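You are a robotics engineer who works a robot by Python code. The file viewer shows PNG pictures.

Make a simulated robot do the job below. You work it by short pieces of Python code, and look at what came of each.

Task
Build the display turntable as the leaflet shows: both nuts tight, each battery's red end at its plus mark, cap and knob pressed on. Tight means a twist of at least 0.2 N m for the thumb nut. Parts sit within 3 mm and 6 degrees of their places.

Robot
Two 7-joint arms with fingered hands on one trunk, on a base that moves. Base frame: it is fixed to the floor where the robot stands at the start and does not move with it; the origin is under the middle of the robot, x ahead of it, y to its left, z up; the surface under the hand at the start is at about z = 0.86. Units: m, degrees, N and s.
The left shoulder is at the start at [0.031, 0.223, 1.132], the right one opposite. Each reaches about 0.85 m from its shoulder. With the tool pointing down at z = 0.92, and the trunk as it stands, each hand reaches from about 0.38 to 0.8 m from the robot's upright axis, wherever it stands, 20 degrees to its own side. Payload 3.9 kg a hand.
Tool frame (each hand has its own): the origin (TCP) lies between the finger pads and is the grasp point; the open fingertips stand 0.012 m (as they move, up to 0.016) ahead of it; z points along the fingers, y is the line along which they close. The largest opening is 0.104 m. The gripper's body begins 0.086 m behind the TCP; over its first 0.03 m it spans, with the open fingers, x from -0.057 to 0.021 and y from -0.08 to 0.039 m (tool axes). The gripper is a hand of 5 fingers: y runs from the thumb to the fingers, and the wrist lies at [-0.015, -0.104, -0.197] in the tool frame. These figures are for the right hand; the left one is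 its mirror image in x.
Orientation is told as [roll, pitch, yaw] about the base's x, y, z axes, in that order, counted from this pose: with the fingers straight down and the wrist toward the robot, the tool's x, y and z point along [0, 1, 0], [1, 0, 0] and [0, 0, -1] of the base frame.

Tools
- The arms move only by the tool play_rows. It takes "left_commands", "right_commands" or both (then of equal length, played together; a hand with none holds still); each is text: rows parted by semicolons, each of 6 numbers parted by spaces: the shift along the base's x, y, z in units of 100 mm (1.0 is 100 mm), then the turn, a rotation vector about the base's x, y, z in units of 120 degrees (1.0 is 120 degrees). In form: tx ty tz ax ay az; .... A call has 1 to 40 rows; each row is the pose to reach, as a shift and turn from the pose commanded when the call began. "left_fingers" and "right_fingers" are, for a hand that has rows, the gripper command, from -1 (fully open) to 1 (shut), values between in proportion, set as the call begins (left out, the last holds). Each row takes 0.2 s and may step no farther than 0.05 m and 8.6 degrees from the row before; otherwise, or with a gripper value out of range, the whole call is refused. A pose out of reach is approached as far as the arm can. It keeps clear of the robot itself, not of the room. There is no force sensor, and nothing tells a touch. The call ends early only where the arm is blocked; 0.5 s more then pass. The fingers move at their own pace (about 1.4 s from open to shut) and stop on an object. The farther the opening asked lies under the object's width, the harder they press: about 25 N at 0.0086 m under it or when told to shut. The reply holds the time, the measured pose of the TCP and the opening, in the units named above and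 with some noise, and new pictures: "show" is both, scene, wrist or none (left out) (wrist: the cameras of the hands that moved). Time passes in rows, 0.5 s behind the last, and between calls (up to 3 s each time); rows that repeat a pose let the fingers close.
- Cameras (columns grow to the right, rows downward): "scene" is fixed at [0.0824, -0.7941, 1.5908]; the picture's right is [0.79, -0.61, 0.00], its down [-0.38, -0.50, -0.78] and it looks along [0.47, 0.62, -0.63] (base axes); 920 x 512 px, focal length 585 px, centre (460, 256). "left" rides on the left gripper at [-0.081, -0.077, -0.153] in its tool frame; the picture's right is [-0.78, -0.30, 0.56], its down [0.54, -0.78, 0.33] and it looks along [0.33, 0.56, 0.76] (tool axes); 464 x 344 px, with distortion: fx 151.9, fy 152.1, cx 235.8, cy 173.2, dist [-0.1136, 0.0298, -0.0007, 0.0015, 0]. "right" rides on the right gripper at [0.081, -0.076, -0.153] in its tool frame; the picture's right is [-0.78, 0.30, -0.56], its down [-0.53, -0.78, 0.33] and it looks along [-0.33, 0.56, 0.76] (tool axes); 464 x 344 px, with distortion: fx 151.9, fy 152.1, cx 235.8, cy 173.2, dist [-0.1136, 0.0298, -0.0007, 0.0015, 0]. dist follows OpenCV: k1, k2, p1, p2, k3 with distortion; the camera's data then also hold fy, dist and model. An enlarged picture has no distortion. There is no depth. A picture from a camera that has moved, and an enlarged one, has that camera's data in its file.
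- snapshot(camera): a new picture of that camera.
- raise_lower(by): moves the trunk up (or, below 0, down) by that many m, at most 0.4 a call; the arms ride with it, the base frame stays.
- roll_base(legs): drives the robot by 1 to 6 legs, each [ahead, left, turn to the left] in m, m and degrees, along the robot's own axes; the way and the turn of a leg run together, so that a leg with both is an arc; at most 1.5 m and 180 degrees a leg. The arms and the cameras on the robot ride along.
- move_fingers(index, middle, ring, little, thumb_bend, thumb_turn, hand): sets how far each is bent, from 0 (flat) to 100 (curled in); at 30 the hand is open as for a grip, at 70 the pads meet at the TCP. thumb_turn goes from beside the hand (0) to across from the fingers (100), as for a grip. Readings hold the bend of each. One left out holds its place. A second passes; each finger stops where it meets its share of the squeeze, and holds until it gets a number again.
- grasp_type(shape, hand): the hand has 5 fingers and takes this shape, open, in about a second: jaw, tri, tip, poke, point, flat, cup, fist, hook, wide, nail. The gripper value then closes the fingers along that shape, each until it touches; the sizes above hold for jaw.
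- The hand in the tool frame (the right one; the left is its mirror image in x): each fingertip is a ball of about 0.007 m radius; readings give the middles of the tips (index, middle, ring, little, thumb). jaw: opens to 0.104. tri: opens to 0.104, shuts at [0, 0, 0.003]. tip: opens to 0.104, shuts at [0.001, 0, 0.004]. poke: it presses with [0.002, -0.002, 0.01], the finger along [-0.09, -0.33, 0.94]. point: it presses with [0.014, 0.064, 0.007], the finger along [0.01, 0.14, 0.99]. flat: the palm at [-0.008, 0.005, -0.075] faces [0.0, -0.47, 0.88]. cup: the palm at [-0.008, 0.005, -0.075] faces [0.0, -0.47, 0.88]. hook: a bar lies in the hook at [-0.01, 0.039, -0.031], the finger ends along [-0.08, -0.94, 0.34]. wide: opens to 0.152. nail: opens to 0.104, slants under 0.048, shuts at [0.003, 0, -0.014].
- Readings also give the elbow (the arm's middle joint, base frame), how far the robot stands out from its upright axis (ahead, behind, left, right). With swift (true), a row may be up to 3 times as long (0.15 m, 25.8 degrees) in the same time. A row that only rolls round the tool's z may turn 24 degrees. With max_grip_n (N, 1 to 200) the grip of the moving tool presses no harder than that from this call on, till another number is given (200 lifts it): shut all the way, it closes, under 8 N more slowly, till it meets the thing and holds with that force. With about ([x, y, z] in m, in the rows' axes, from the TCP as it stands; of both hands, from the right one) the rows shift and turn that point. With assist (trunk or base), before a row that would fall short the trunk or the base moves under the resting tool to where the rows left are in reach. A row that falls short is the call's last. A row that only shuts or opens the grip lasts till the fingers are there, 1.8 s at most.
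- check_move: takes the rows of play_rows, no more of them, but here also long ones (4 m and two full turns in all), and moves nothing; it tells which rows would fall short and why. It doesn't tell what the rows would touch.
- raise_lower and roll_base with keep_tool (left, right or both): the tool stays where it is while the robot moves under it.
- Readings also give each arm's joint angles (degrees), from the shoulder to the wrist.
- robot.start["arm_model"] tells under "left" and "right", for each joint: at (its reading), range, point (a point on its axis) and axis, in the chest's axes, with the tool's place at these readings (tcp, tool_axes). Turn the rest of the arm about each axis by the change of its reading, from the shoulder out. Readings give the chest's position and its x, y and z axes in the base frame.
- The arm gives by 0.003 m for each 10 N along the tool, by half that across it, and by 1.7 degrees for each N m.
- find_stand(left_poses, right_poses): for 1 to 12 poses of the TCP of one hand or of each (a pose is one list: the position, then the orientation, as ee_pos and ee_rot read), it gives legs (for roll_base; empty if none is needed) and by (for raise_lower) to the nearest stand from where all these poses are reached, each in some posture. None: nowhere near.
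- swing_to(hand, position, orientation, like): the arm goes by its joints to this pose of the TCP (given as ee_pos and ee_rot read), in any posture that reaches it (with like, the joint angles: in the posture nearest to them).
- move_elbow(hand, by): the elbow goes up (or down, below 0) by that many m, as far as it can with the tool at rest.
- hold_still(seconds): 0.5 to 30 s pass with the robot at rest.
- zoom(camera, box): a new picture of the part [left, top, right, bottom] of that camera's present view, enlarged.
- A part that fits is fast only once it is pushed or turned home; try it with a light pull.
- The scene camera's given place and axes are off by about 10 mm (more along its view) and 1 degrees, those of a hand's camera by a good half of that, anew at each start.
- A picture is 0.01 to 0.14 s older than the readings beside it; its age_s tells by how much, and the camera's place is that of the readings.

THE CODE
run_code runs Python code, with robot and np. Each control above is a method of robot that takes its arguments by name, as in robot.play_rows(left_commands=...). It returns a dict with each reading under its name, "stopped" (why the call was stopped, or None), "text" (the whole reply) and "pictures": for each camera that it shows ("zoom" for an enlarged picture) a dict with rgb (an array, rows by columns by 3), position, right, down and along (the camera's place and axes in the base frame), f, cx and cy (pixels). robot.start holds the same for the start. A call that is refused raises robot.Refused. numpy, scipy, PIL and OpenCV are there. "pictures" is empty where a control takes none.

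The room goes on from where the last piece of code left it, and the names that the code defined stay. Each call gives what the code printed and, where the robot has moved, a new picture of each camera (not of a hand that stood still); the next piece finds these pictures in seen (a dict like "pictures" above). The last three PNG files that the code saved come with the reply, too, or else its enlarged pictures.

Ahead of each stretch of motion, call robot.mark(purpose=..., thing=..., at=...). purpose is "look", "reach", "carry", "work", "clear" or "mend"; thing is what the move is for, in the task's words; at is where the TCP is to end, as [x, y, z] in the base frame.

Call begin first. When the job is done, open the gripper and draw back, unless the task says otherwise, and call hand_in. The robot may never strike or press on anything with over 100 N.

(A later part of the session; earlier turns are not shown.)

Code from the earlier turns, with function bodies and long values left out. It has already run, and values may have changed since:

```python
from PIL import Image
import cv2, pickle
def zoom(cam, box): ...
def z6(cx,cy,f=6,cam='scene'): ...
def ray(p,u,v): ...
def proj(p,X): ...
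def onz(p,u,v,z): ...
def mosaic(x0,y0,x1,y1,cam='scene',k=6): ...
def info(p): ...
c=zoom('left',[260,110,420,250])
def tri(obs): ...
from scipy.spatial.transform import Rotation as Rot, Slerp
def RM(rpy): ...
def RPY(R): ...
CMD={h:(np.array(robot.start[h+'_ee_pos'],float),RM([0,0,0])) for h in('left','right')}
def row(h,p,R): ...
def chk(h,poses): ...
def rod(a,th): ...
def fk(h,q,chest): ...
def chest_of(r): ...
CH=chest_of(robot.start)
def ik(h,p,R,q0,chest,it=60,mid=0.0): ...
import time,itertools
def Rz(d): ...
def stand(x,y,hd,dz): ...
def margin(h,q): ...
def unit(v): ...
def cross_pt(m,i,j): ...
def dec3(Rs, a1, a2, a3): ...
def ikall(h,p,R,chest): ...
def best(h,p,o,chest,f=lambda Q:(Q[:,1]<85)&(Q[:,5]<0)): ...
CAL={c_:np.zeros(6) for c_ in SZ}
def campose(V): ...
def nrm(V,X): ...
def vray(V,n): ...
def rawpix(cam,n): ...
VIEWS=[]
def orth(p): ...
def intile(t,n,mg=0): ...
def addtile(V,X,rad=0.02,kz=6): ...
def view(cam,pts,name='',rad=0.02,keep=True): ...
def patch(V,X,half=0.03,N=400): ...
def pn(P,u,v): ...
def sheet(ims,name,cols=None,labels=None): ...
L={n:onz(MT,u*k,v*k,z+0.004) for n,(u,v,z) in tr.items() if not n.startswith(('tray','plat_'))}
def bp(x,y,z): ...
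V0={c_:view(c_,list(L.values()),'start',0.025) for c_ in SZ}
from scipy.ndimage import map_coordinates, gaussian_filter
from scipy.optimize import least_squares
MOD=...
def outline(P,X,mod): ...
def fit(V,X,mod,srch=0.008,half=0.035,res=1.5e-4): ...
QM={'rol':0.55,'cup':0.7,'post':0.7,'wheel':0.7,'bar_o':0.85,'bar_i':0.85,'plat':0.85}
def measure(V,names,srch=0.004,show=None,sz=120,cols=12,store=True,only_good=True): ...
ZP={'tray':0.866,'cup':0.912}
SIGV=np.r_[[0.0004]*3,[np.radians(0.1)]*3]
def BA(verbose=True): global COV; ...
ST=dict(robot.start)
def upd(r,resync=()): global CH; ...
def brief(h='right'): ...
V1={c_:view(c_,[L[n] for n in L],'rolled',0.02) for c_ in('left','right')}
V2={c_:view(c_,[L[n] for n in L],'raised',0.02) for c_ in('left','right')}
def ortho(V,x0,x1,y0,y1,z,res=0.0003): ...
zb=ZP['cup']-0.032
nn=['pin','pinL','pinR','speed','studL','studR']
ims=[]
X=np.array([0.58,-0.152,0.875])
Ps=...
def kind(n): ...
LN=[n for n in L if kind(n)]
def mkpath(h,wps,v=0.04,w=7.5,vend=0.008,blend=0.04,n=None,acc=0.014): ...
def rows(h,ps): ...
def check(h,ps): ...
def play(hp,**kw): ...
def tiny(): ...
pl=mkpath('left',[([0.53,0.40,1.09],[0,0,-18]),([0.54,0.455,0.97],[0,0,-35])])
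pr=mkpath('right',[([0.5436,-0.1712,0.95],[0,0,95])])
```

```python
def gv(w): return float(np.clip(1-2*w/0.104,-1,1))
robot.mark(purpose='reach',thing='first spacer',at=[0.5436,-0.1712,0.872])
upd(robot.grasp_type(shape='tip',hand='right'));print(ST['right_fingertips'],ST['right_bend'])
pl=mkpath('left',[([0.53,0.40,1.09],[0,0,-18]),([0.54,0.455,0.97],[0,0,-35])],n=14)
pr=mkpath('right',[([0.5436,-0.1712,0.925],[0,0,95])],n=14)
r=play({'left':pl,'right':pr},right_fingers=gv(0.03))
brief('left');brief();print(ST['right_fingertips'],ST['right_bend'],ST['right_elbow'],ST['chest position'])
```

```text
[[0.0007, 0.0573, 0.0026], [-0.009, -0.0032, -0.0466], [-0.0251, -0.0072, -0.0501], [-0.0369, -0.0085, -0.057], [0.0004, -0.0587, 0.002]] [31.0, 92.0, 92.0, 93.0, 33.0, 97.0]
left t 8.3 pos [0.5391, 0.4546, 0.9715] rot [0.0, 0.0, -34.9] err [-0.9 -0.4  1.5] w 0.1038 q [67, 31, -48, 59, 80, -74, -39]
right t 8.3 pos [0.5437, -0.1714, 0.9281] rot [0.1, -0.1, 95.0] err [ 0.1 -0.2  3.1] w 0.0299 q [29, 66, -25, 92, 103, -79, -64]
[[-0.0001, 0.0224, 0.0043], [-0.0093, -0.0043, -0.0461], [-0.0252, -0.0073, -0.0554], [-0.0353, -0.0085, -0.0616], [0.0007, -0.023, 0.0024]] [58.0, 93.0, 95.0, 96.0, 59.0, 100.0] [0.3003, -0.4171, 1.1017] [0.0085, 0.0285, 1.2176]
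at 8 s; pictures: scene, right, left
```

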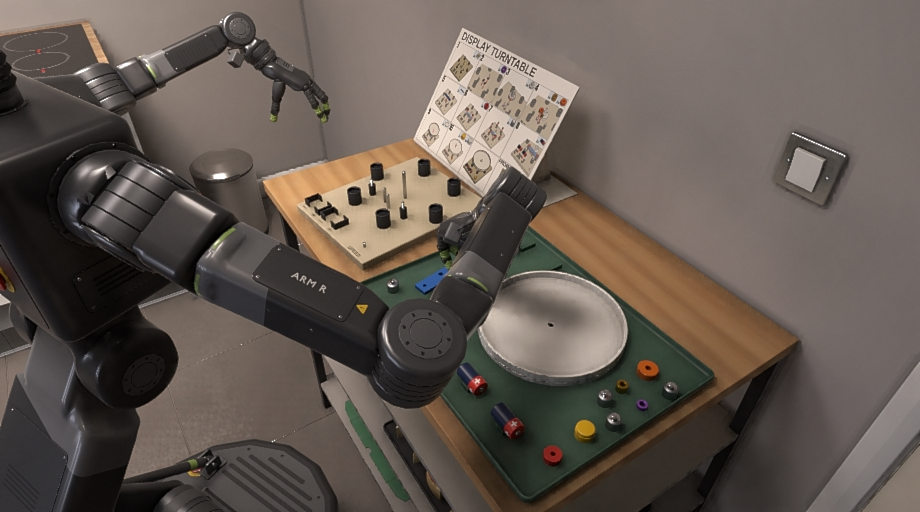

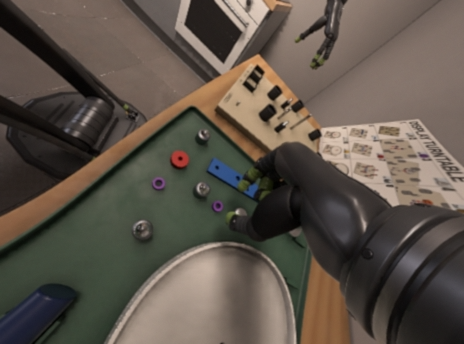

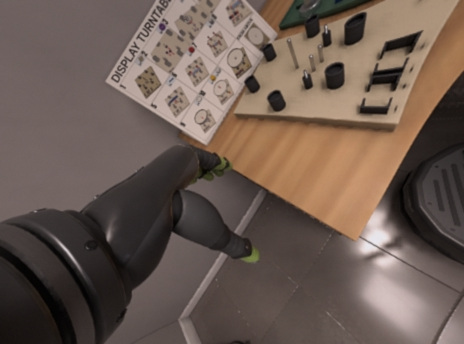

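```python
def sync(h='right',g=1.0):
    CMD[h]=(CMD[h][0]+g*(np.array(ST[h+'_ee_pos'])-CMD[h][0]),CMD[h][1])
sync('right');sync('left')
BN=[n for n in LN if n.startswith(('cup','pin','post','stud','speed'))]
V3={'right':view('right',[L[n] for n in L]+[CMD['right'][0]],'overA',0.018),'left':view('left',[L[n] for n in BN+['batH1','batH2']],'park'),'scene':view('scene',[L[n] for n in BN+['batH1','batH2','rolA']],'board')}
for V in V3.values(): measure(V,LN,0.006)
BA(False)
for V in VIEWS: measure(V,LN,0.002)
BA()
for n in LN: print(n,np.round(L[n],4),end='; ')
print(COV['pin'],COV['spA'])
P=patch(V3['right'],CMD['right'][0]-[0,0,0.005],0.05,600)
def tool(h='right'): return np.array(ST[h+'_ee_pos']),RM(ST[h+'_ee_rot'])
def tips(h='right'):
    p,Rr=tool(h);return p+np.array(ST[h+'_fingertips'])@Rr.T
def ball(P,X,r,col=(0,255,255)):
    u,v=proj(P,X);cv2.circle(P['rgb'],(int(u*16),int(v*16)),int(16*r*P['f']/np.linalg.norm(X-P['position'])),col,1,cv2.LINE_AA,4)
for X in tips():ball(P,X,0.007)
sheet([P],'a.png')
```

```text
scene [-1.8  0.1 -0.5] [-0.27 -0.57 -0.98] sd [1.4 2.6 2.4]
left [ 0.3 -2.4  0.3] [-0.06 -0.51 -0.62] sd [1.7 1.1 2.3]
right [-1.4  0.1 -0.1] [-0.36 -0.33  0.05] sd [1.7 1.1 2.3]
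scene start 25 med 0.11 {} [0. 0. 0.] [0. 0. 0.]
left start 20 med 0.11 {} [ 0.1 -0.2 -0.3] [ 0.03  0.02 -0.06]
right start 23 med 0.06 {} [ 0.1  0.3 -0.1] [-0.02 -0.05 -0.02]
left rolled 16 med 0.10 {} [-0.5  0.3  0.1] [-0.06 -0.07  0.07]
right rolled 33 med 0.08 {} [-0.1 -0.7 -0. ] [ 0.08  0.01 -0.02]
left raised 18 med 0.10 {} [0.4 0.1 0.3] [-0.   -0.01  0.02]
right raised 34 med 0.10 {} [-0.   0.2  0.3] [-0.    0.03 -0.01]
scene raised 10 med 0.07 {} [0. 0. 0.] [0. 0. 0.]
right overA 20 med 0.11 {} [ 0.1  0.2 -0.1] [-0.07 -0.    0.05]
left park 13 med 0.07 {} [-0.1 -0.2  0. ] [ 0.03  0.04 -0.04]
scene board 17 med 0.06 {} [0. 0. 0.] [0. 0. 0.]
{'tray': 0.8649, 'cup': 0.9144}
wheel_top [ 0.7045 -0.1085  0.9056]; bar_h1 [ 0.5087 -0.1132  0.8722]; nutA [ 0.4543 -0.1432  0.8762]; spA [ 0.5412 -0.1682  0.8724]; spB [ 0.4527 -0.1896  0.8723]; rolB [ 0.5064 -0.1636  0.8826]; rolC [ 0.4711 -0.247   0.8826]; plat [ 0.6279 -0.3233  0.8723]; nutB [ 0.4566 -0.5077  0.876 ]; knob [ 0.5198 -0.5075  0.8824]; rolD [ 0.5852 -0.4852  0.8824]; rolE [ 0.5644 -0.5211  0.8825]; rolF [ 0.6762 -0.5342  0.8824]; spC [ 0.6243 -0.5243  0.8725]; brass [ 0.6242 -0.4843  0.8782]; orange [ 0.6813 -0.4866  0.8784]; rolA [ 0.4597 -0.0834  0.8826]; cap [ 0.5828 -0.1606  0.8736]; bar_h4 [ 0.6243 -0.0999  0.8722]; bar_h2 [ 0.5509 -0.1041  0.8722]; bar_h3 [ 0.5758 -0.11    0.8722]; cupFL [0.7183 0.2013 0.9145]; cupL [0.6212 0.2495 0.9144]; cupNL [0.531  0.1892 0.9144]; cupNR [0.5379 0.081  0.9144]; cupR [0.635  0.033  0.9144]; cupFR [0.7253 0.0931 0.9144]; pin [0.6282 0.1412 0.9495]; postR [0.5858 0.0802 0.9063]; postL [0.5784 0.1964 0.9064]; pinR [0.5782 0.1291 0.9174]; pinL [0.5853 0.1537 0.9174]; speed [0.4706 0.0405 0.8928]; studL [0.5783 0.1963 0.9214]; studR [0.5858 0.0801 0.9213]; [0.52498231 0.48770257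 2.98416232] [0.47861812 0.4731849  2.99161267]
at 8 s; pictures: a.png
```

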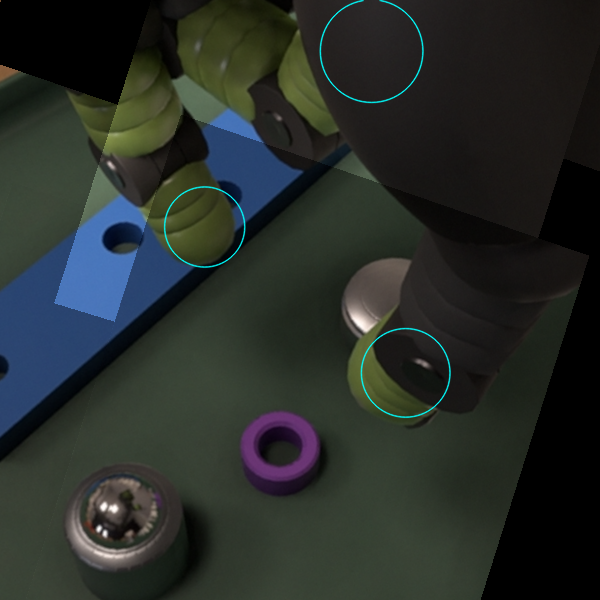

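```python
Ps=[]
for V,h,ii in [(V3['scene'],'left',[4]),(V3['scene'],'left',[0]),(V3['scene'],'right',[0]),(V3['left'],'left',[4]),(V3['left'],'left',[0]),(V3['right'],'right',[0]),(V3['right'],'right',[4]),(V3['right'],'left',[4])]:
    X=tips(h)[ii[0]];addtile(V,X,0.02);P=patch(V,X,0.02,300)
    for i in range(5): ball(P,tips(h)[i],0.008 if i==4 else 0.007)
    Ps.append(P)
sheet(Ps,'a.png',4,[P['V']['cam']+' el %.0f'%np.degrees(np.arcsin(-P['along'][2])) for P in Ps])
```

```text
at 8 s; pictures: a.png
```

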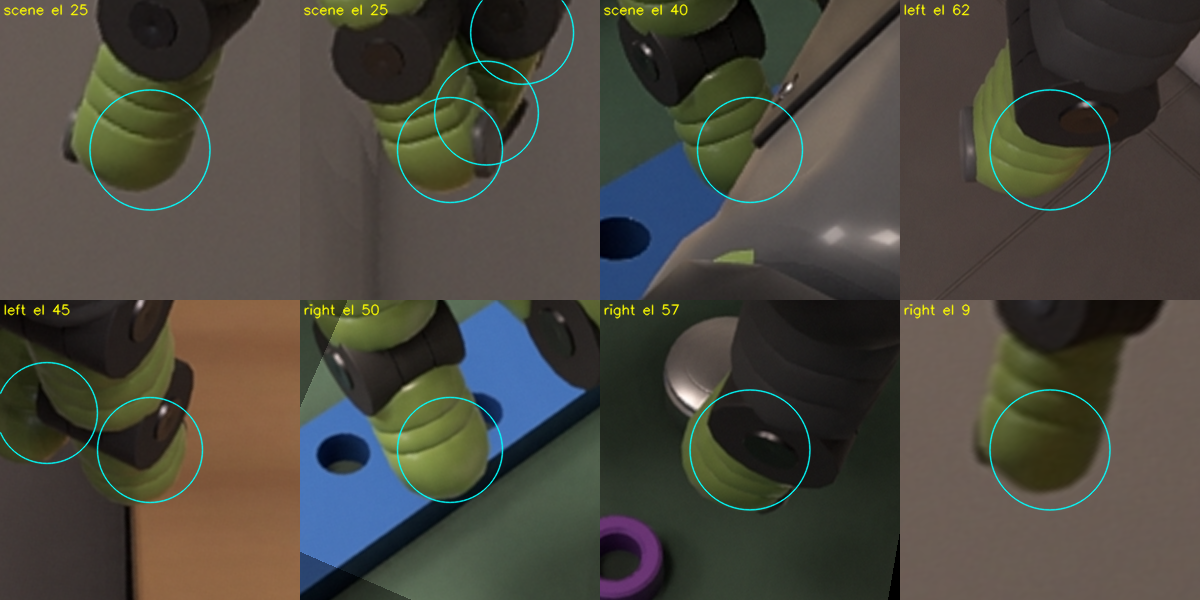

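```python
GP=np.array([0.0005,0.0002,0])
def tcp_for(X,z,o,g=GP): 
    p=np.array(X,float)-RM(o)@g;p[2]=z;return p
o=[0,0,95]
robot.mark(purpose='reach',thing='first spacer',at=tcp_for(L['spA'],0.8745,o).tolist())
r=play({'right':mkpath('right',[(tcp_for(L['spA'],0.8742,o),o)],vend=0.004)})
brief();print(ST['right_fingertips'],ST['right_bend'])
V4=view('right',[L[n] for n in('spA','rolB','spB','nutA','rolA','rolC','bar_h1')],'atA',0.022)
measure(V4,LN,0.002);BA(1)
P=patch(V4,L['spA'],0.03,500)
for i in(0,4):ball(P,tips()[i],0.008 if i==4 else 0.007)
sheet([P],'a.png')
```

```text
right t 9.7 pos [0.5401, -0.167, 0.8757] rot [0.0, -0.1, 95.0] err [-1.6  1.4  1.5] w 0.0299 q [25, 64, -27, 90, 100, -74, -69]
[[-0.0001, 0.0224, 0.0043], [-0.0093, -0.0043, -0.0461], [-0.0252, -0.0073, -0.0554], [-0.0353, -0.0085, -0.0616], [-0.0015, -0.0227, 0.0035]] [58.0, 93.0, 95.0, 96.0, 58.0, 100.0]
scene [-2.1  0.1  0.3] [-0.26 -0.57 -0.97] sd [1.4 2.6 2.3]
left [ 0.3 -2.4  0.3] [-0.07 -0.51 -0.61] sd [1.7 1.1 2.3]
right [-1.5  0.  -0. ] [-0.38 -0.35  0.05] sd [1.7 1.1 2.3]
right atA 7 med 0.07 {} [-0.2  0.2  0.2] [-0.06 -0.05  0.  ]
{'tray': 0.8651, 'cup': 0.9146}
at 10 s; pictures: scene, right, a.png
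```

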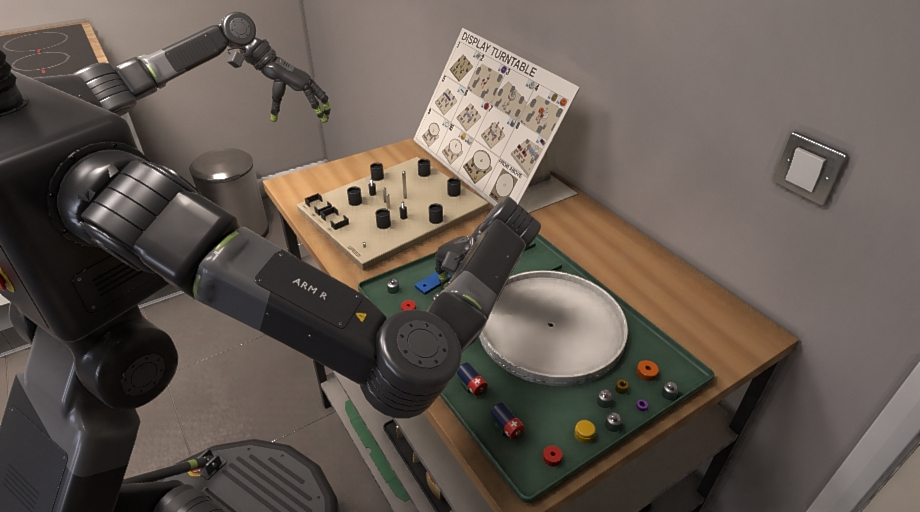

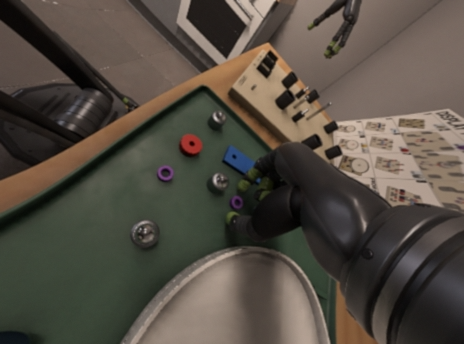

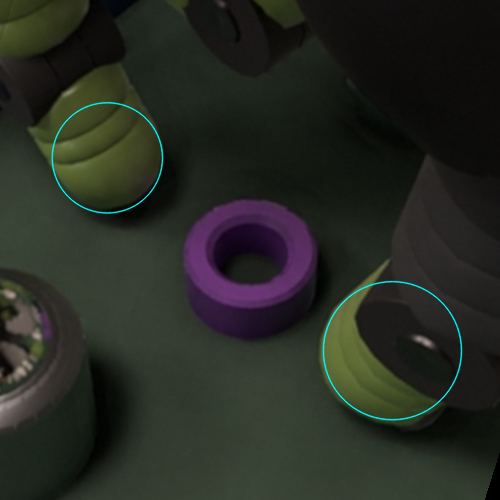

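```python
p=tcp_for(L['spA'],0.8767,o)
r=play({'right':[(p,RM(o))]});brief();print(ST['right_fingertips'])
def grip(g,N=None,h='right'):
    kw={h+'_fingers':g}
    if N:kw['max_grip_n']=N
    return play({h:[CMD[h]]},**kw)
grip(1,6);brief();print(ST['right_fingertips'],ST['right_bend'])
def held(mod,X,V=None,srch=0.004,half=0.025,N=400,cam='right'):
    V=V or view(cam,[X],'held',0.022,keep=False);r=fit(V,X,mod,srch);return V,r
V5,f=held(MOD['sp'],L['spA']);print(f['q'],f['s'])
P=f['P'];P['rgb']=f['vis']
for i in(0,4):ball(P,tips()[i],0.008 if i==4 else 0.007)
sheet([P],'a.png')
```

```text
right t 10.1 pos [0.5404, -0.1666, 0.8759] rot [0.2, -0.1, 95.0] err [-1.2  1.6 -0.8] w 0.03 q [25, 63, -27, 90, 100, -75, -68]
[[-0.0001, 0.0224, 0.0043], [-0.0093, -0.0043, -0.0461], [-0.0252, -0.0073, -0.0554], [-0.0353, -0.0085, -0.0616], [-0.0001, -0.0229, 0.0028]]
right t 11.5 pos [0.5403, -0.1662, 0.8766] rot [0.1, -0.1, 95.0] err [-1.3  2.  -0.1] w 0.0129 q [25, 64, -27, 90, 100, -75, -68]
[[0.0022, 0.0132, 0.0041], [-0.0081, -0.0032, -0.0488], [-0.025, -0.0067, -0.058], [-0.0361, -0.0076, -0.0643], [-0.0004, -0.0111, 0.0028]] [65.0, 94.0, 97.0, 98.0, 66.0, 100.0]
0.6008775380671869 [-0.39509681 -2.30172079]
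at 11 s; pictures: scene, right, a.png
```

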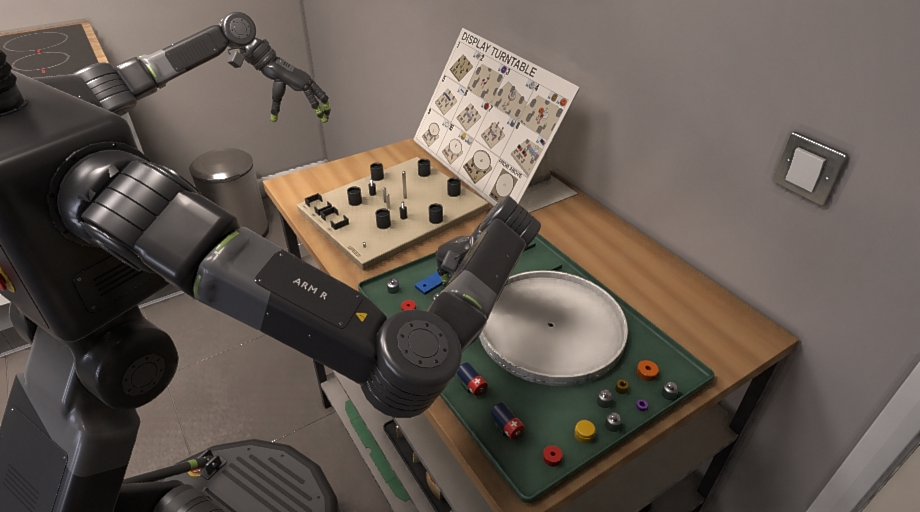

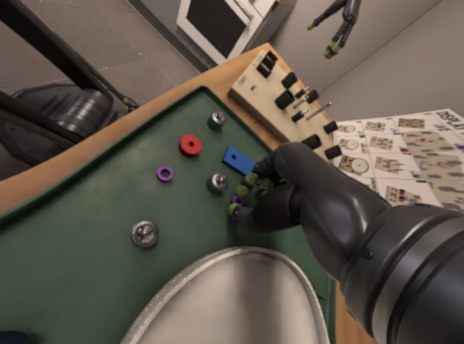

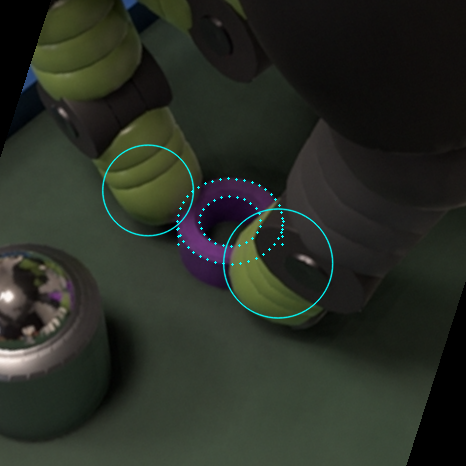

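```python
def lift_then(h,wps,dz=0.016,n=2,**kw):
    p0,Rr=CMD[h];pre=[(p0+[0,0,dz*(i+1)/n],Rr) for i in range(n)]
    CMD[h]=pre[-1];ps=mkpath(h,wps,**kw);CMD[h]=(p0,Rr);return pre+ps
o=[0,0,35]
tgt=tcp_for(L['pin'],0.969,o)
robot.mark(purpose='carry',thing='first spacer',at=tcp_for(L['pin'],0.917,o).tolist())
ps=lift_then('right',[([0.545,-0.16,0.96],[0,0,88]),([0.62,0.11,0.985],[0,0,38]),(tgt,o)],vend=0.005)
print(len(ps),check('right',ps))
r=play({'right':ps});brief();print(ST['right_fingertips'],ST['right_bend'])
p,Rr=tool();X=p+Rr@[0,0,0.003]
VR=view('right',[X]+[L[n] for n in BN],'overpin',0.018);VL=view('left',[X,L['pin']],'o',0.025,keep=False);VS=view('scene',[X],'o',0.025,keep=False)
measure(VR,[n for n in BN],0.003);BA(1)
sheet([patch(V,X-[0,0,0.006],0.025,450) for V in(VR,VL,VS)],'a.png')
```

```text
16 every row is in reach
right t 15.9 pos [0.6257, 0.1419, 0.9692] rot [0.1, -0.2, 35.2] err [-2.5  1.3  0.2] w 0.0002 q [59, 23, -48, 86, 38, -79, 28]
[[0.0025, 0.0033, 0.0033], [-0.0086, -0.0017, -0.059], [-0.0251, -0.0038, -0.0655], [-0.0362, -0.0053, -0.0719], [-0.0001, -0.0059, 0.003]] [70.0, 100.0, 100.0, 100.0, 70.0, 100.0]
scene [-2.4 -0.1  1.1] [-0.26 -0.55 -0.96] sd [1.2 2.5 2.2]
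left [ 0.4 -2.6  0.4] [-0.07 -0.49 -0.59] sd [1.7 1.1 2.3]
right [-1.6 -0.1  0.1] [-0.38 -0.36  0.07] sd [1.7 1.1 2.3]
right overpin 11 med 0.10 {} [-0.2 -0.3  0.2] [ 0.05 -0.06  0.02]
{'tray': 0.8654, 'cup': 0.9148}
at 16 s; pictures: scene, right, a.png
```

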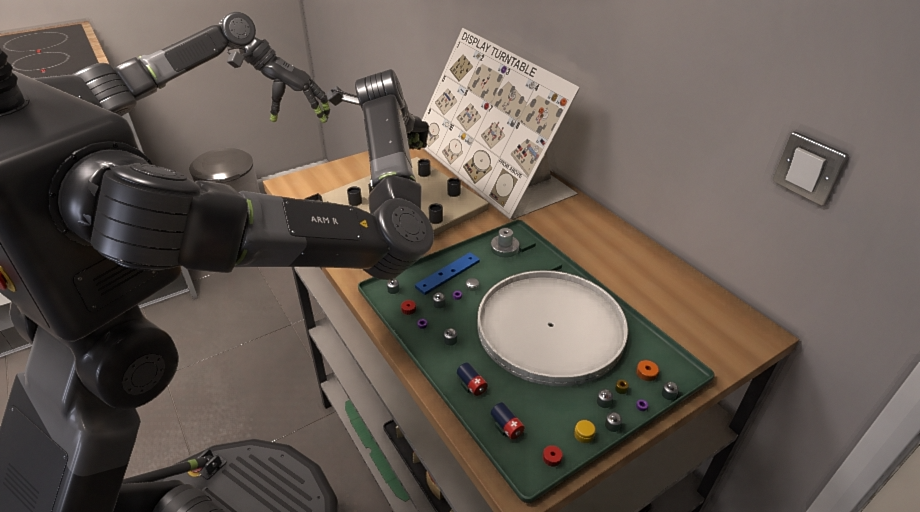

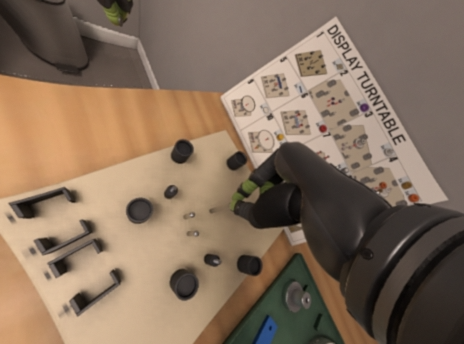

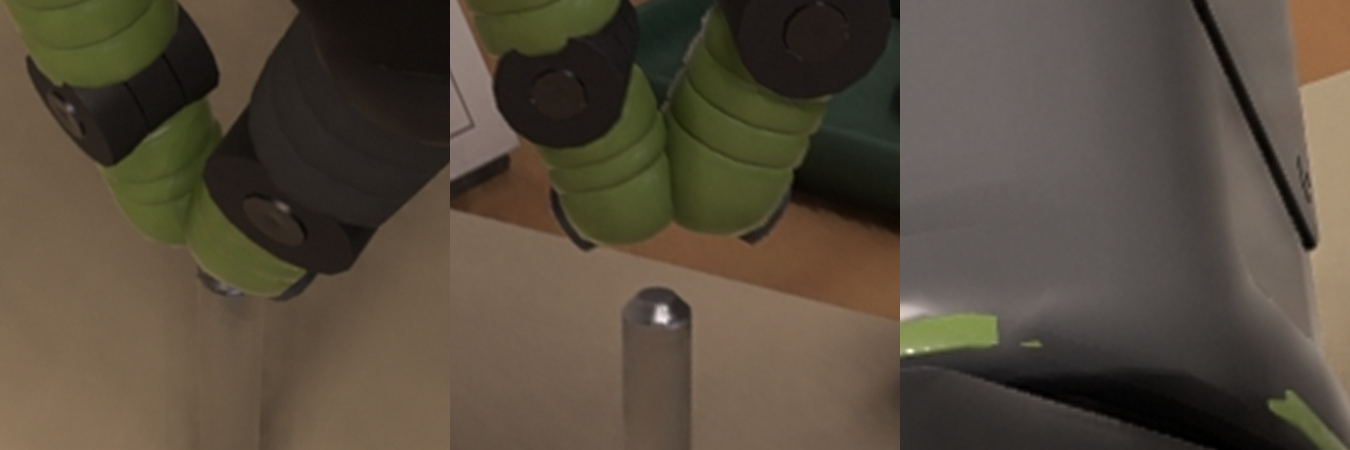

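```python
sync()
robot.mark(purpose='mend',thing='first spacer',at=[0.541,-0.168,0.87])
upd(robot.grasp_type(shape='nail',hand='right'))
grip(gv(0.026),5);brief();print(ST['right_fingertips'],ST['right_bend'])
p,Rr=tool();X=p+Rr@[0,0,-0.005]
VR=view('right',[X],'o',0.025,keep=False);VL=view('left',[X,L['pin']],'o',0.03,keep=False);VS=view('scene',[L['spA']],'o',0.025,keep=False)
Ps=[patch(V,X,0.03,480) for V in(VR,VL)]
for P in Ps:
    for i in(0,4):ball(P,tips()[i],0.007)
    ball(P,p,0.0005,(255,0,0))
    for z in(0.005,0.01,-0.005,-0.01):ball(P,p+Rr@[0,0,z],0.0002,(255,255,0))
f=fit(VS,L['spA'],MOD['sp'],0.008);print(f['q'],f['s'])
def atz(V,n,z):
    C,d=vray(V,n);return C+d*(z-C[2])/d[2]
print(atz(VS,f['n'],L['spA'][2])-L['spA'])
sheet(Ps+[f['vis']],'a.png')
```

```text
right t 18.7 pos [0.6257, 0.1419, 0.9692] rot [0.1, -0.2, 35.2] err [0. 0. 0.] w 0.0272 q [59, 23, -48, 86, 38, -79, 28]
[[0.0011, 0.021, -0.0135], [-0.0083, -0.0039, -0.0473], [-0.0248, -0.0075, -0.0549], [-0.0358, -0.0082, -0.0616], [0.0034, -0.0211, -0.0157]] [71.0, 93.0, 95.0, 96.0, 50.0, 100.0]
0.9677645240554258 [ 1.46309202 -1.64439406]
[0.00262243 0.00108391 0.        ]
at 19 s; pictures: scene, right, a.png
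```

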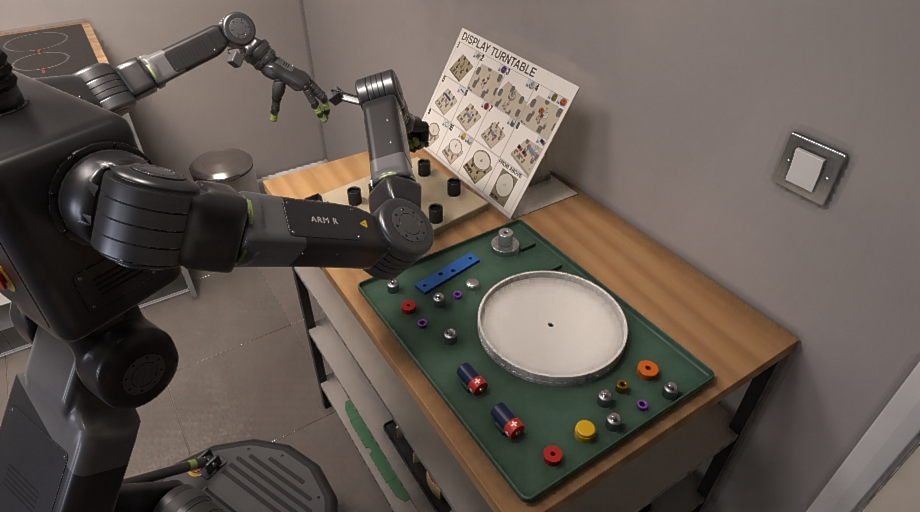

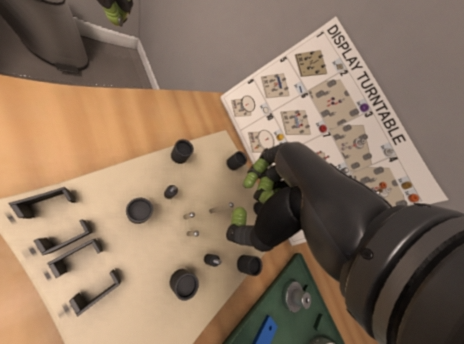

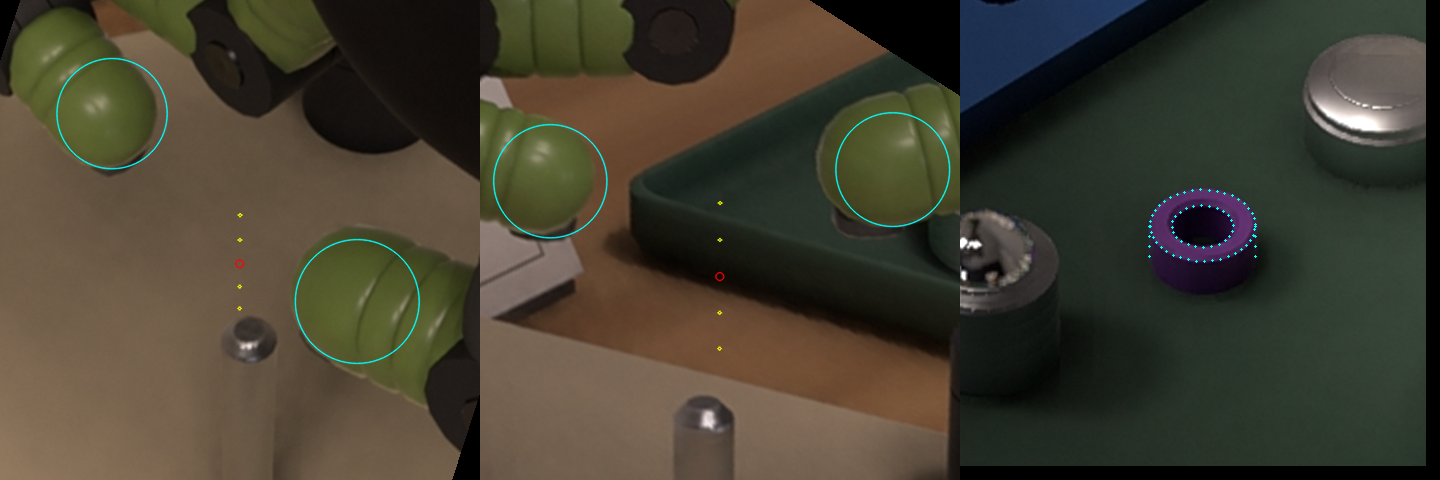

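```python
for dy in(-0.06,0,0.06):
    for dz in(0,-0.06,-0.11): addtile(VL,p+Rr@[0,dy,dz],0.03)
def toolgrid(V,p,Rr,y0=-0.09,y1=0.09,z0=-0.12,z1=0.03,res=0.00025,x=0):
    ys=np.arange(y1,y0,-res);zs=np.arange(z0,z1,res);Y,Z=np.meshgrid(ys,zs);n=nrm(V,p+np.stack([0*Y+x,Y,Z],-1)@Rr.T)
    out=np.zeros(Y.shape+(3,),np.uint8);bs=np.zeros(Y.shape)
    for t in V['tiles']:
        g=intile(t,n);m=g>bs
        if m.any():
            im=cv2.remap(t['rgb'],(t['cx']-.5+t['f']*n[...,0]).astype(np.float32),(t['cy']-.5+t['f']*n[...,1]).astype(np.float32),cv2.INTER_CUBIC);out[m]=im[m];bs[m]=g[m]
    for y in np.arange(np.ceil(y0*100),y1*100):
        for z in np.arange(np.ceil(z0*100),z1*100):
            cv2.circle(out,(int(round((y1-y/100)/res)),int(round((z/100-z0)/res))),2 if y==0 or z==0 else 1,(255,0,0) if y==0 and z==0 else (0,255,255),-1)
    return out
Image.fromarray(toolgrid(VL,p,Rr)).save('a.png')
```

```text
at 19 s; pictures: a.png
```

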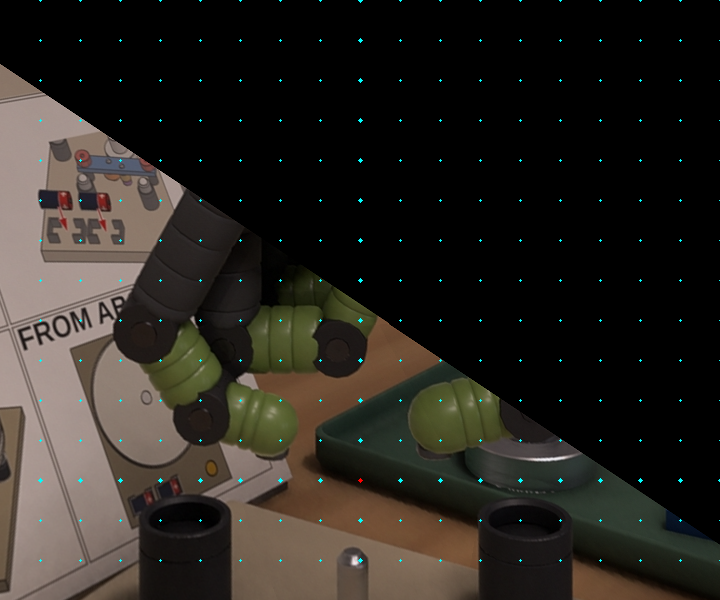

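```python
def retire(n):
    # the thing has moved: keep its old sightings under another name
    i=0
    while n+'@%d'%i in L:i+=1
    L[n+'@%d'%i]=L[n].copy()
    for V in VIEWS:
        if n in V['obs']:V['obs'][n+'@%d'%i]=V['obs'].pop(n)
    if n in LN:LN.remove(n)
retire('spA');L['spA']=atz(VS,f['n'],L['spA'][2])
FLOOR=0.8645
GN=np.array([0.0025,0.001,0])
def go(wps,h='right',**kw):
    pk={k_:kw.pop(k_) for k_ in list(kw) if k_.endswith('fingers') or k_ in('max_grip_n',)}
    ps=kw.pop('ps',None) or mkpath(h,wps,**kw)
    if len(ps)>3:
        t=check(h,ps)
        if 'every row' not in t: raise RuntimeError(t)
    return play({h:ps},**pk)
o=[0,0,62];hv=tcp_for(L['spA'],FLOOR-0.0055+0.012,o,GN)
go([([0.615,0.10,0.975],[0,0,38]),(np.r_[hv[:2],0.945],o),(hv,o)],vend=0.006,blend=0.035);brief();sync()
go([(tcp_for(L['spA'],FLOOR-0.0075,o,GN),o)],vend=0.004);brief();print(ST['right_fingertips'])
X=L['spA'];Va=view('right',[X],'o',0.03,keep=False)
grip(1,5);brief();print(ST['right_fingertips'])
Vb=view('right',[X],'o',0.03,keep=False)
p0=CMD['right'][0];play({'right':[(p0+[0,0,z],RM(o)) for z in(0.008,0.016)]});brief();print(ST['right_fingertips'])
Vc=view('right',[X+[0,0,0.014]],'o',0.03,keep=False)
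sheet([patch(Va,X,0.025,400),patch(Vb,X,0.025,400),patch(Vc,X+[0,0,0.014],0.025,400)],'a.png')
```

```text
right t 22.7 pos [0.5474, -0.1693, 0.8716] rot [0.1, -0.2, 62.1] err [ 2.1 -0.3  0.6] w 0.0269 q [16, 74, -29, 102, 90, -47, -30]
right t 23.6 pos [0.5451, -0.1673, 0.8581] rot [0.2, -0.3, 62.1] err [-0.2  1.7  1.1] w 0.027 q [15, 73, -30, 102, 89, -46, -31]
[[0.0023, 0.0197, -0.0141], [-0.0083, -0.0039, -0.0473], [-0.0248, -0.0075, -0.0549], [-0.037, -0.0093, -0.0624], [0.002, -0.0213, -0.0155]]
right t 24.6 pos [0.5443, -0.167, 0.858] rot [0.1, -0.2, 62.0] err [-1.  2.  1.] w 0.0121 q [15, 73, -30, 102, 89, -46, -31]
[[0.0028, 0.0124, -0.0132], [-0.0083, -0.0039, -0.0473], [-0.0248, -0.0075, -0.0549], [-0.037, -0.0093, -0.0624], [0.0027, -0.0148, -0.0156]]
right t 25.5 pos [0.5434, -0.168, 0.8719] rot [0.1, -0.1, 62.0] err [-1.9  1.  -1.1] w 0.0105 q [16, 75, -29, 103, 90, -47, -30]
[[0.0028, 0.0124, -0.0132], [-0.009, -0.004, -0.0542], [-0.0261, -0.0068, -0.0627], [-0.0366, -0.008, -0.069], [0.0014, -0.014, -0.0156]]
at 26 s; pictures: scene, right, a.png
```

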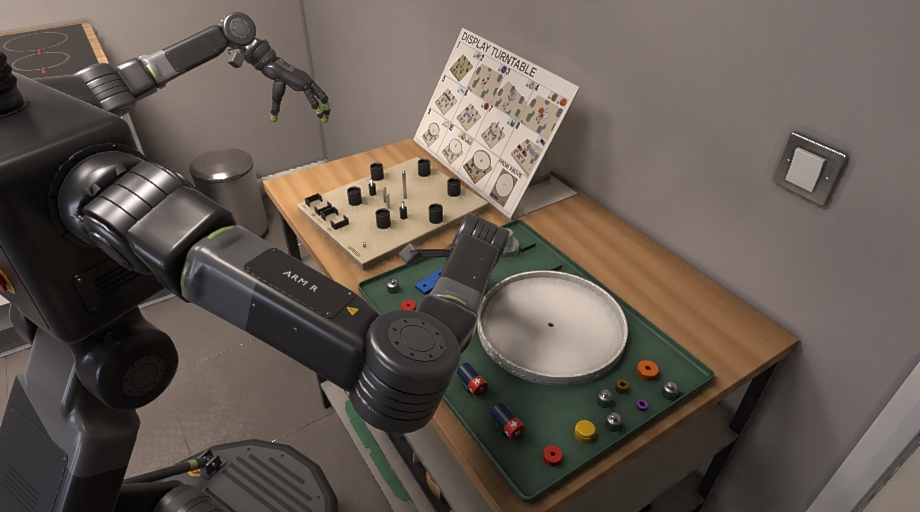

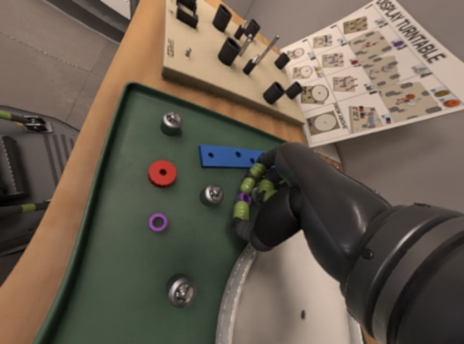

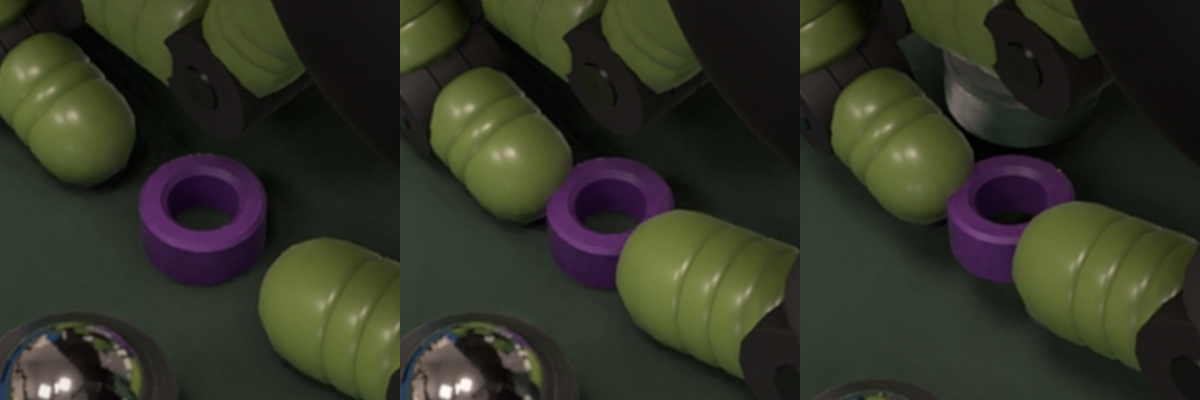

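```python
def toolV(V,h='right'):
    # tool pose that goes with a hand camera's picture (from the camera's nominal mount)
    Rm,cm=MOUNT[h];Rr=V['R']@Rm.T;return V['C']-Rr@cm,Rr
MOUNT={}
for h in('left','right'):
    Rm=np.mean([RM(robot.start[h+'_ee_rot']).T@V0[h]['R']],0);cm=RM(robot.start[h+'_ee_rot']).T@(V0[h]['C']-np.array(robot.start[h+'_ee_pos']));MOUNT[h]=(Rm,cm)
def inhand(V,mod,g,srch=0.003):
    # place of a held part's top centre in the tool frame; its depth along the tool is taken as given
    p,Rr=tool();X=p+Rr@g;f=fit(V,X,mod,srch);C,d=vray(V,f['n']);C=Rr.T@(C-p);d=Rr.T@d
    return C+d*(g[2]-C[2])/d[2],f
G,f=inhand(Vc,MOD['sp'],np.array([0.002,0.001,-0.0149]));print(G,f['q'])
o=[0,0,35];tg=tcp_for(L['pin'],L['pin'][2]+0.005-0.0069,o,G*[1,1,0])
robot.mark(purpose='carry',thing='first spacer',at=np.r_[tg[:2],0.93].tolist())
sync()
go([([0.546,-0.16,0.95],[0,0,60]),(np.r_[tg[:2],0.98],o),(tg,o)],vend=0.005,blend=0.03);brief();print(ST['right_fingertips'])
def two(mod,G,target,tmod,half=0.022,name='a.png'):
    p,Rr=tool();X=p+Rr@G
    VR=view('right',[X,target],'o',0.02,keep=False);VL=view('left',[X,target],'o',0.02,keep=False)
    fs=[fit(V,X,mod,0.003) for V in(VR,VL)];Ps=[]
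    A=np.zeros((3,3));bb=np.zeros(3)
    for V,f in zip((VR,VL),fs):
        if f is None: continue
        C,d=vray(V,f['n']);M=np.eye(3)-np.outer(d,d);A+=M;bb+=M@C
    A[2,2]+=1e-3;bb[2]+=1e-3*X[2]
    Y=np.linalg.solve(A,bb)
    for V,f in zip((VR,VL),fs):
        P=patch(V,(X+target)/2,half,440)
        for XX,m,col in((Y,mod,(0,255,255)),(target,tmod,(255,255,0))):
            for u,v in outline(P,XX,m)[0]:cv2.circle(P['rgb'],(int(round(u)),int(round(v))),1,col,-1)
        Ps.append(P)
    sheet(Ps,name)
    miss=[round(float(np.linalg.norm(np.cross(Y-vray(V,f['n'])[0],vray(V,f['n'])[1])))*1000,2) for V,f in zip((VR,VL),fs) if f]
    print('q',[round(f['q'],2) for f in fs if f],'miss',miss,'in tool',np.round(Rr.T@(Y-p)*1000,1),'part-target',np.round((Y-target)*1000,1))
    return Y,VR,VL
Y,VR,VL=two(MOD['sp'],G,L['pin'],MOD['pin'])
```

```text
[-0.00098022  0.00025715 -0.0149    ] 0.6114807873421761
right t 29.6 pos [0.6278, 0.1409, 0.9473] rot [-0.3, -0.2, 34.8] err [ 0.6 -0.6 -0.6] w 0.0104 q [57, 23, -48, 85, 36, -77, 28]
[[0.0028, 0.0124, -0.0132], [-0.0084, -0.0035, -0.057], [-0.0249, -0.0064, -0.0641], [-0.0377, -0.0062, -0.0692], [0.0014, -0.014, -0.0156]]
q [np.float64(0.44), np.float64(0.47)] miss [2.28, 2.28] in tool [ -1.2  -0.2 -16.1] part-target [ 0.3 -1.1 13.6]
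at 30 s; pictures: scene, right, a.png
```

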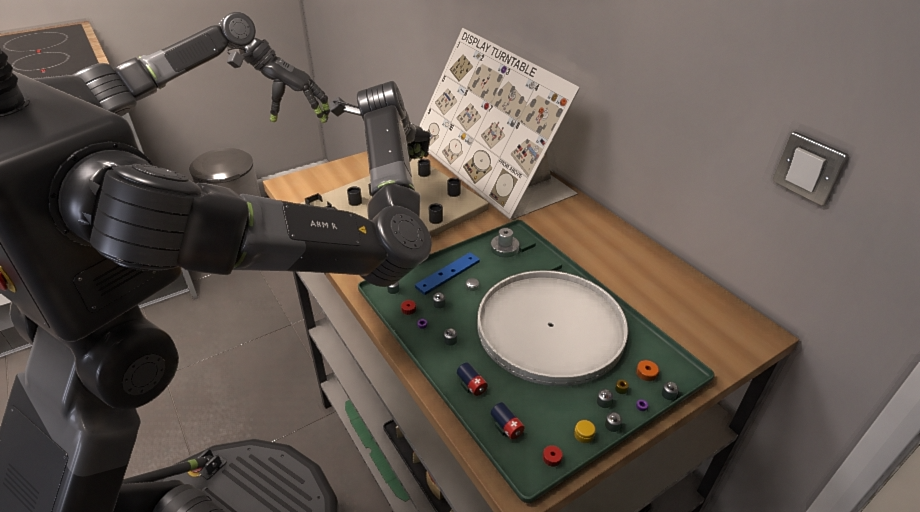

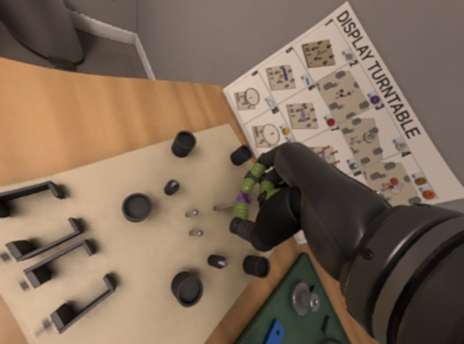

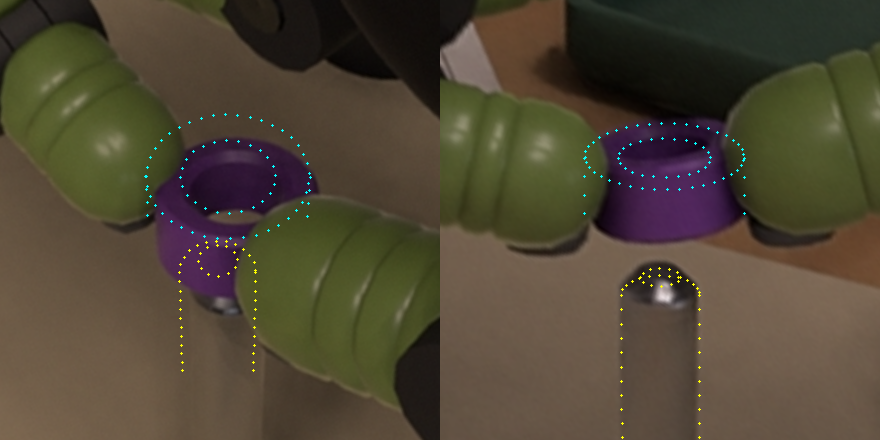

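```python
def refine(V,names,srch=0.006,verbose=True):
    for n in names: addtile(V,L[n],0.018)
    for s_ in(srch,0.002):
        measure(V,names,s_)
        ns=list(V['obs'])
        if len(ns)<2: print('too few',ns);return
        Xs=np.array([L[n] for n in ns]);D=np.array([unit(np.r_[V['obs'][n],1]) for n in ns])
        def res(d):
            V['d']=d;C,Rr=campose(V);e=np.cross((Xs-C)@Rr,D)/0.0002;m=(e*e).sum(1,keepdims=True)
            return np.r_[(e/(1+m/9)**0.35).ravel(),d/SIGV/3]
        s=least_squares(res,V['d'],x_scale=0.001);V['d']=s.x
    C,Rr=campose(V);e=np.linalg.norm(np.cross((Xs-C)@Rr,D),axis=1)*1000
    if verbose:print(V['cam'],'n',len(ns),'med %.2f max %.2f'%(np.median(e),e.max()),'d',np.round(V['d'][:3]*1000,1),np.round(np.degrees(V['d'][3:]),2))
BF=[n for n in BN if n.startswith(('cup','post','speed'))]
refine(VR,BF);refine(VL,BF)
print(toolV(VR)[0],RPY(toolV(VR)[1]),ST['right_ee_pos'],ST['right_ee_rot'])
Vn=view('right',[],keep=False);print(Vn['C'],VR['C'])
sheet([VR['raw'],Vn['raw']],'a.png')
```

```text
right n 7 med 0.07 max 0.10 d [ 1.1 -1.4 -0. ] [ 0.01 -0.08 -0.08]
left n 6 med 0.07 max 0.12 d [0.7 0.1 0.6] [-0.02  0.04 -0.05]
[0.62767762 0.14018541 0.94811442] [-0.23653274 -0.16809073 34.85833889] [0.6278, 0.1409, 0.9473] [-0.3, -0.2, 34.8]
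[0.5161 0.1639 1.1002] [0.5161 0.1639 1.1002]
at 30 s; pictures: a.png
```

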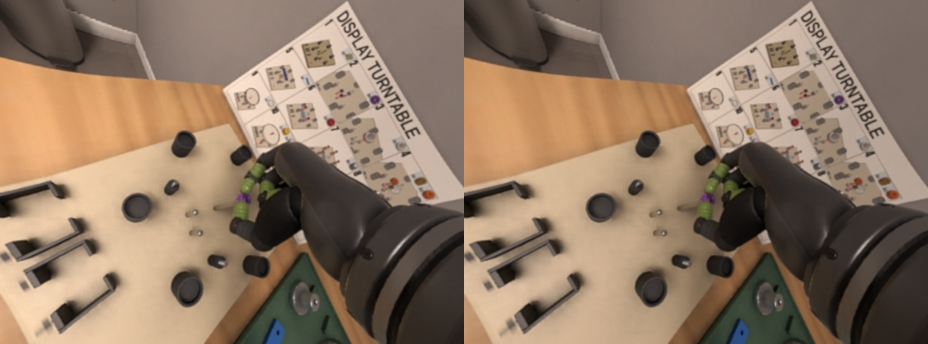

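```python
from scipy.optimize import minimize
def orthM(M):
    U,_,Vt=np.linalg.svd(M);return U@Vt
MOUNT['right']=(orthM(np.array([(-0.7764,0.2958,-0.5563),(-0.5344,-0.777,0.3325),(-0.334,0.5556,0.7614)]).T),np.array([0.081,-0.0764,-0.153]))
MOUNT['left']=(orthM(np.array([(-0.7764,-0.2958,0.5563),(0.5344,-0.777,0.3325),(0.334,0.5556,0.7614)]).T),np.array([-0.081,-0.0766,-0.153]))
SIGV=np.r_[[0.0006]*3,[np.radians(0.1)]*3]
def toolV(V):
    h=V['cam'];Rm,cm=MOUNT[h];C,Rc=campose(V);Rn=Rc@Rot.from_rotvec(CAL[h][3:]).as_matrix().T;Cn=C-Rn@CAL[h][:3]
    Rr=Rn@Rm.T;return Cn-Rr@cm,Rr
def outline(P,X,mod,ax=np.array([0,0,1.])):
    X=np.array(X);v=X-P['position'];dv=unit(v-ax*(v@ax));sd=np.cross(dv,ax);pts=[];nm=[]
    for m in mod:
        if m[0]=='c':
            a0,a1={'full':(0,360),'back':(0,180),'front':(180,360)}[m[3]]
            a=np.radians(np.linspace(a0,a1,int(max(12,m[1]*(a1-a0)/70)),endpoint=False)+2)
            f_=lambda a:proj(P,X+1e-3*(m[1]*(np.outer(np.cos(a),sd)+np.outer(np.sin(a),dv))+m[2]*ax))
            p=f_(a);t=f_(a+1e-3)-p;pts.append(p);nm.append(np.c_[t[:,1],-t[:,0]]/np.linalg.norm(t,axis=1)[:,None])
        else:
            z=np.linspace(m[2],m[3],int(max(4,abs(m[3]-m[2])*0.7)))
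            for s in(1,-1):
                p=proj(P,X+1e-3*(s*m[1]*sd+np.outer(z,ax)));t=unit(p[-1]-p[0]);pts.append(p);nm.append(np.tile([t[1],-t[0]],(len(z),1)))
    return np.vstack(pts),np.vstack(nm)
def axv(t): return unit([np.tan(np.radians(t[0])),np.tan(np.radians(t[1])),1])
def fit5(Vs,X0,mod,t0=(0,0),half=0.03,res=1.2e-4,sx=(1.5,1.5,1.5),st=6,tries=10,zs=None):
    N=int(2*half/res);Ps=[patch(V,X0,half,N) for V in Vs];Gs={}
    for sg in(5,2):
        Gs[sg]=[]
        for P in Ps:
            im=np.sqrt(P['rgb'].astype(float));ok=cv2.erode(P['ok'].astype(np.uint8),np.ones((21,21),np.uint8))[...,None]
            Gs[sg].append(np.concatenate([gaussian_filter(im,(sg,sg,0),order=o_)*ok*(sg/1.6)**0.8 for o_ in((0,1,0),(1,0,0))],2).astype(np.float32))
    def score(x,sg):
        s=0
        for P,G_ in zip(Ps,Gs[sg]):
            p,nm=outline(P,X0+x[:3]*1e-3,mod,axv(x[3:]*4));u=np.clip(p,0,N-2);i=u.astype(int);f_=u-i
            g=(G_[i[:,1],i[:,0]]*(1-f_[:,:1])+G_[i[:,1],i[:,0]+1]*f_[:,:1])*(1-f_[:,1:])+(G_[i[:,1]+1,i[:,0]]*(1-f_[:,:1])+G_[i[:,1]+1,i[:,0]+1]*f_[:,:1])*f_[:,1:]
            A,B=g[:,:3],g[:,3:]
            e=np.linalg.norm(A*nm[:,:1]+B*nm[:,1:],axis=1)-0.7*np.linalg.norm(A*nm[:,1:]-B*nm[:,:1],axis=1)
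            s+=np.tanh(np.maximum(e,0)/0.3).mean()
        return -s/len(Ps)+(0.002*(x[2]*1e-3/zs)**2 if zs else 0)
    rs=[];rng=np.random.default_rng(0)
    for i in range(tries):
        x=np.r_[0,0,0,np.array(t0)/4]+(i>0)*rng.normal(size=5)*np.r_[sx,st/4,st/4]*0.7
        for sg in(5,2):x=minimize(score,x,args=(sg,),method='BFGS',options=dict(maxiter=25,eps=0.02,gtol=1e-3)).x
        rs.append((score(x,2),x))
    s,x=min(rs,key=lambda t:t[0]);return X0+x[:3]*1e-3,x[3:]*4,-s
def overlay(V,c_,items,half=0.022,N=400):
    P=patch(V,c_,half,N)
    for (X,m,t),col in zip(items,[(0,255,255),(255,255,0),(255,128,255),(255,255,255)]*3):
        for u,v in outline(P,X,m,axv(t))[0]:cv2.circle(P['rgb'],(int(round(u)),int(round(v))),1,col,-1)
    return P
HM={'sp':[('c',7.7,-0.4,'full'),('c',4.6,-0.9,'back'),('c',5.3,0,'front'),('s',8,-1,-7),('c',7.8,-7.6,'front')]}
p,Rr=toolV(VR);print(p,RPY(Rr))
t0=time.time();Y,t,q=fit5([VR,VL],p+Rr@[0,0,-0.0149],HM['sp']);print(time.time()-t0,q,'tilt',t,'tool',Rr.T@(Y-p),'bottom-pin',(Y-0.008*axv(t)-L['pin'])*1000)
sheet([overlay(V,Y-[0,0,0.007],[(Y,HM['sp'],t),(L['pin'],MOD['pin'],(0,0))]) for V in(VR,VL)],'a.png')
```

```text
[0.62696196 0.14133588 0.94883404] [-0.27890886 -0.12121792 34.84450247]
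12.734694242477417 0.5757498675970871 tilt [8.03103539 0.79660832] tool [-1.46568538e-03  1.05206439e-05 -1.47731069e-02] bottom-pin [-1.31642012 -0.79954572  5.90725098]
at 30 s; pictures: a.png
```

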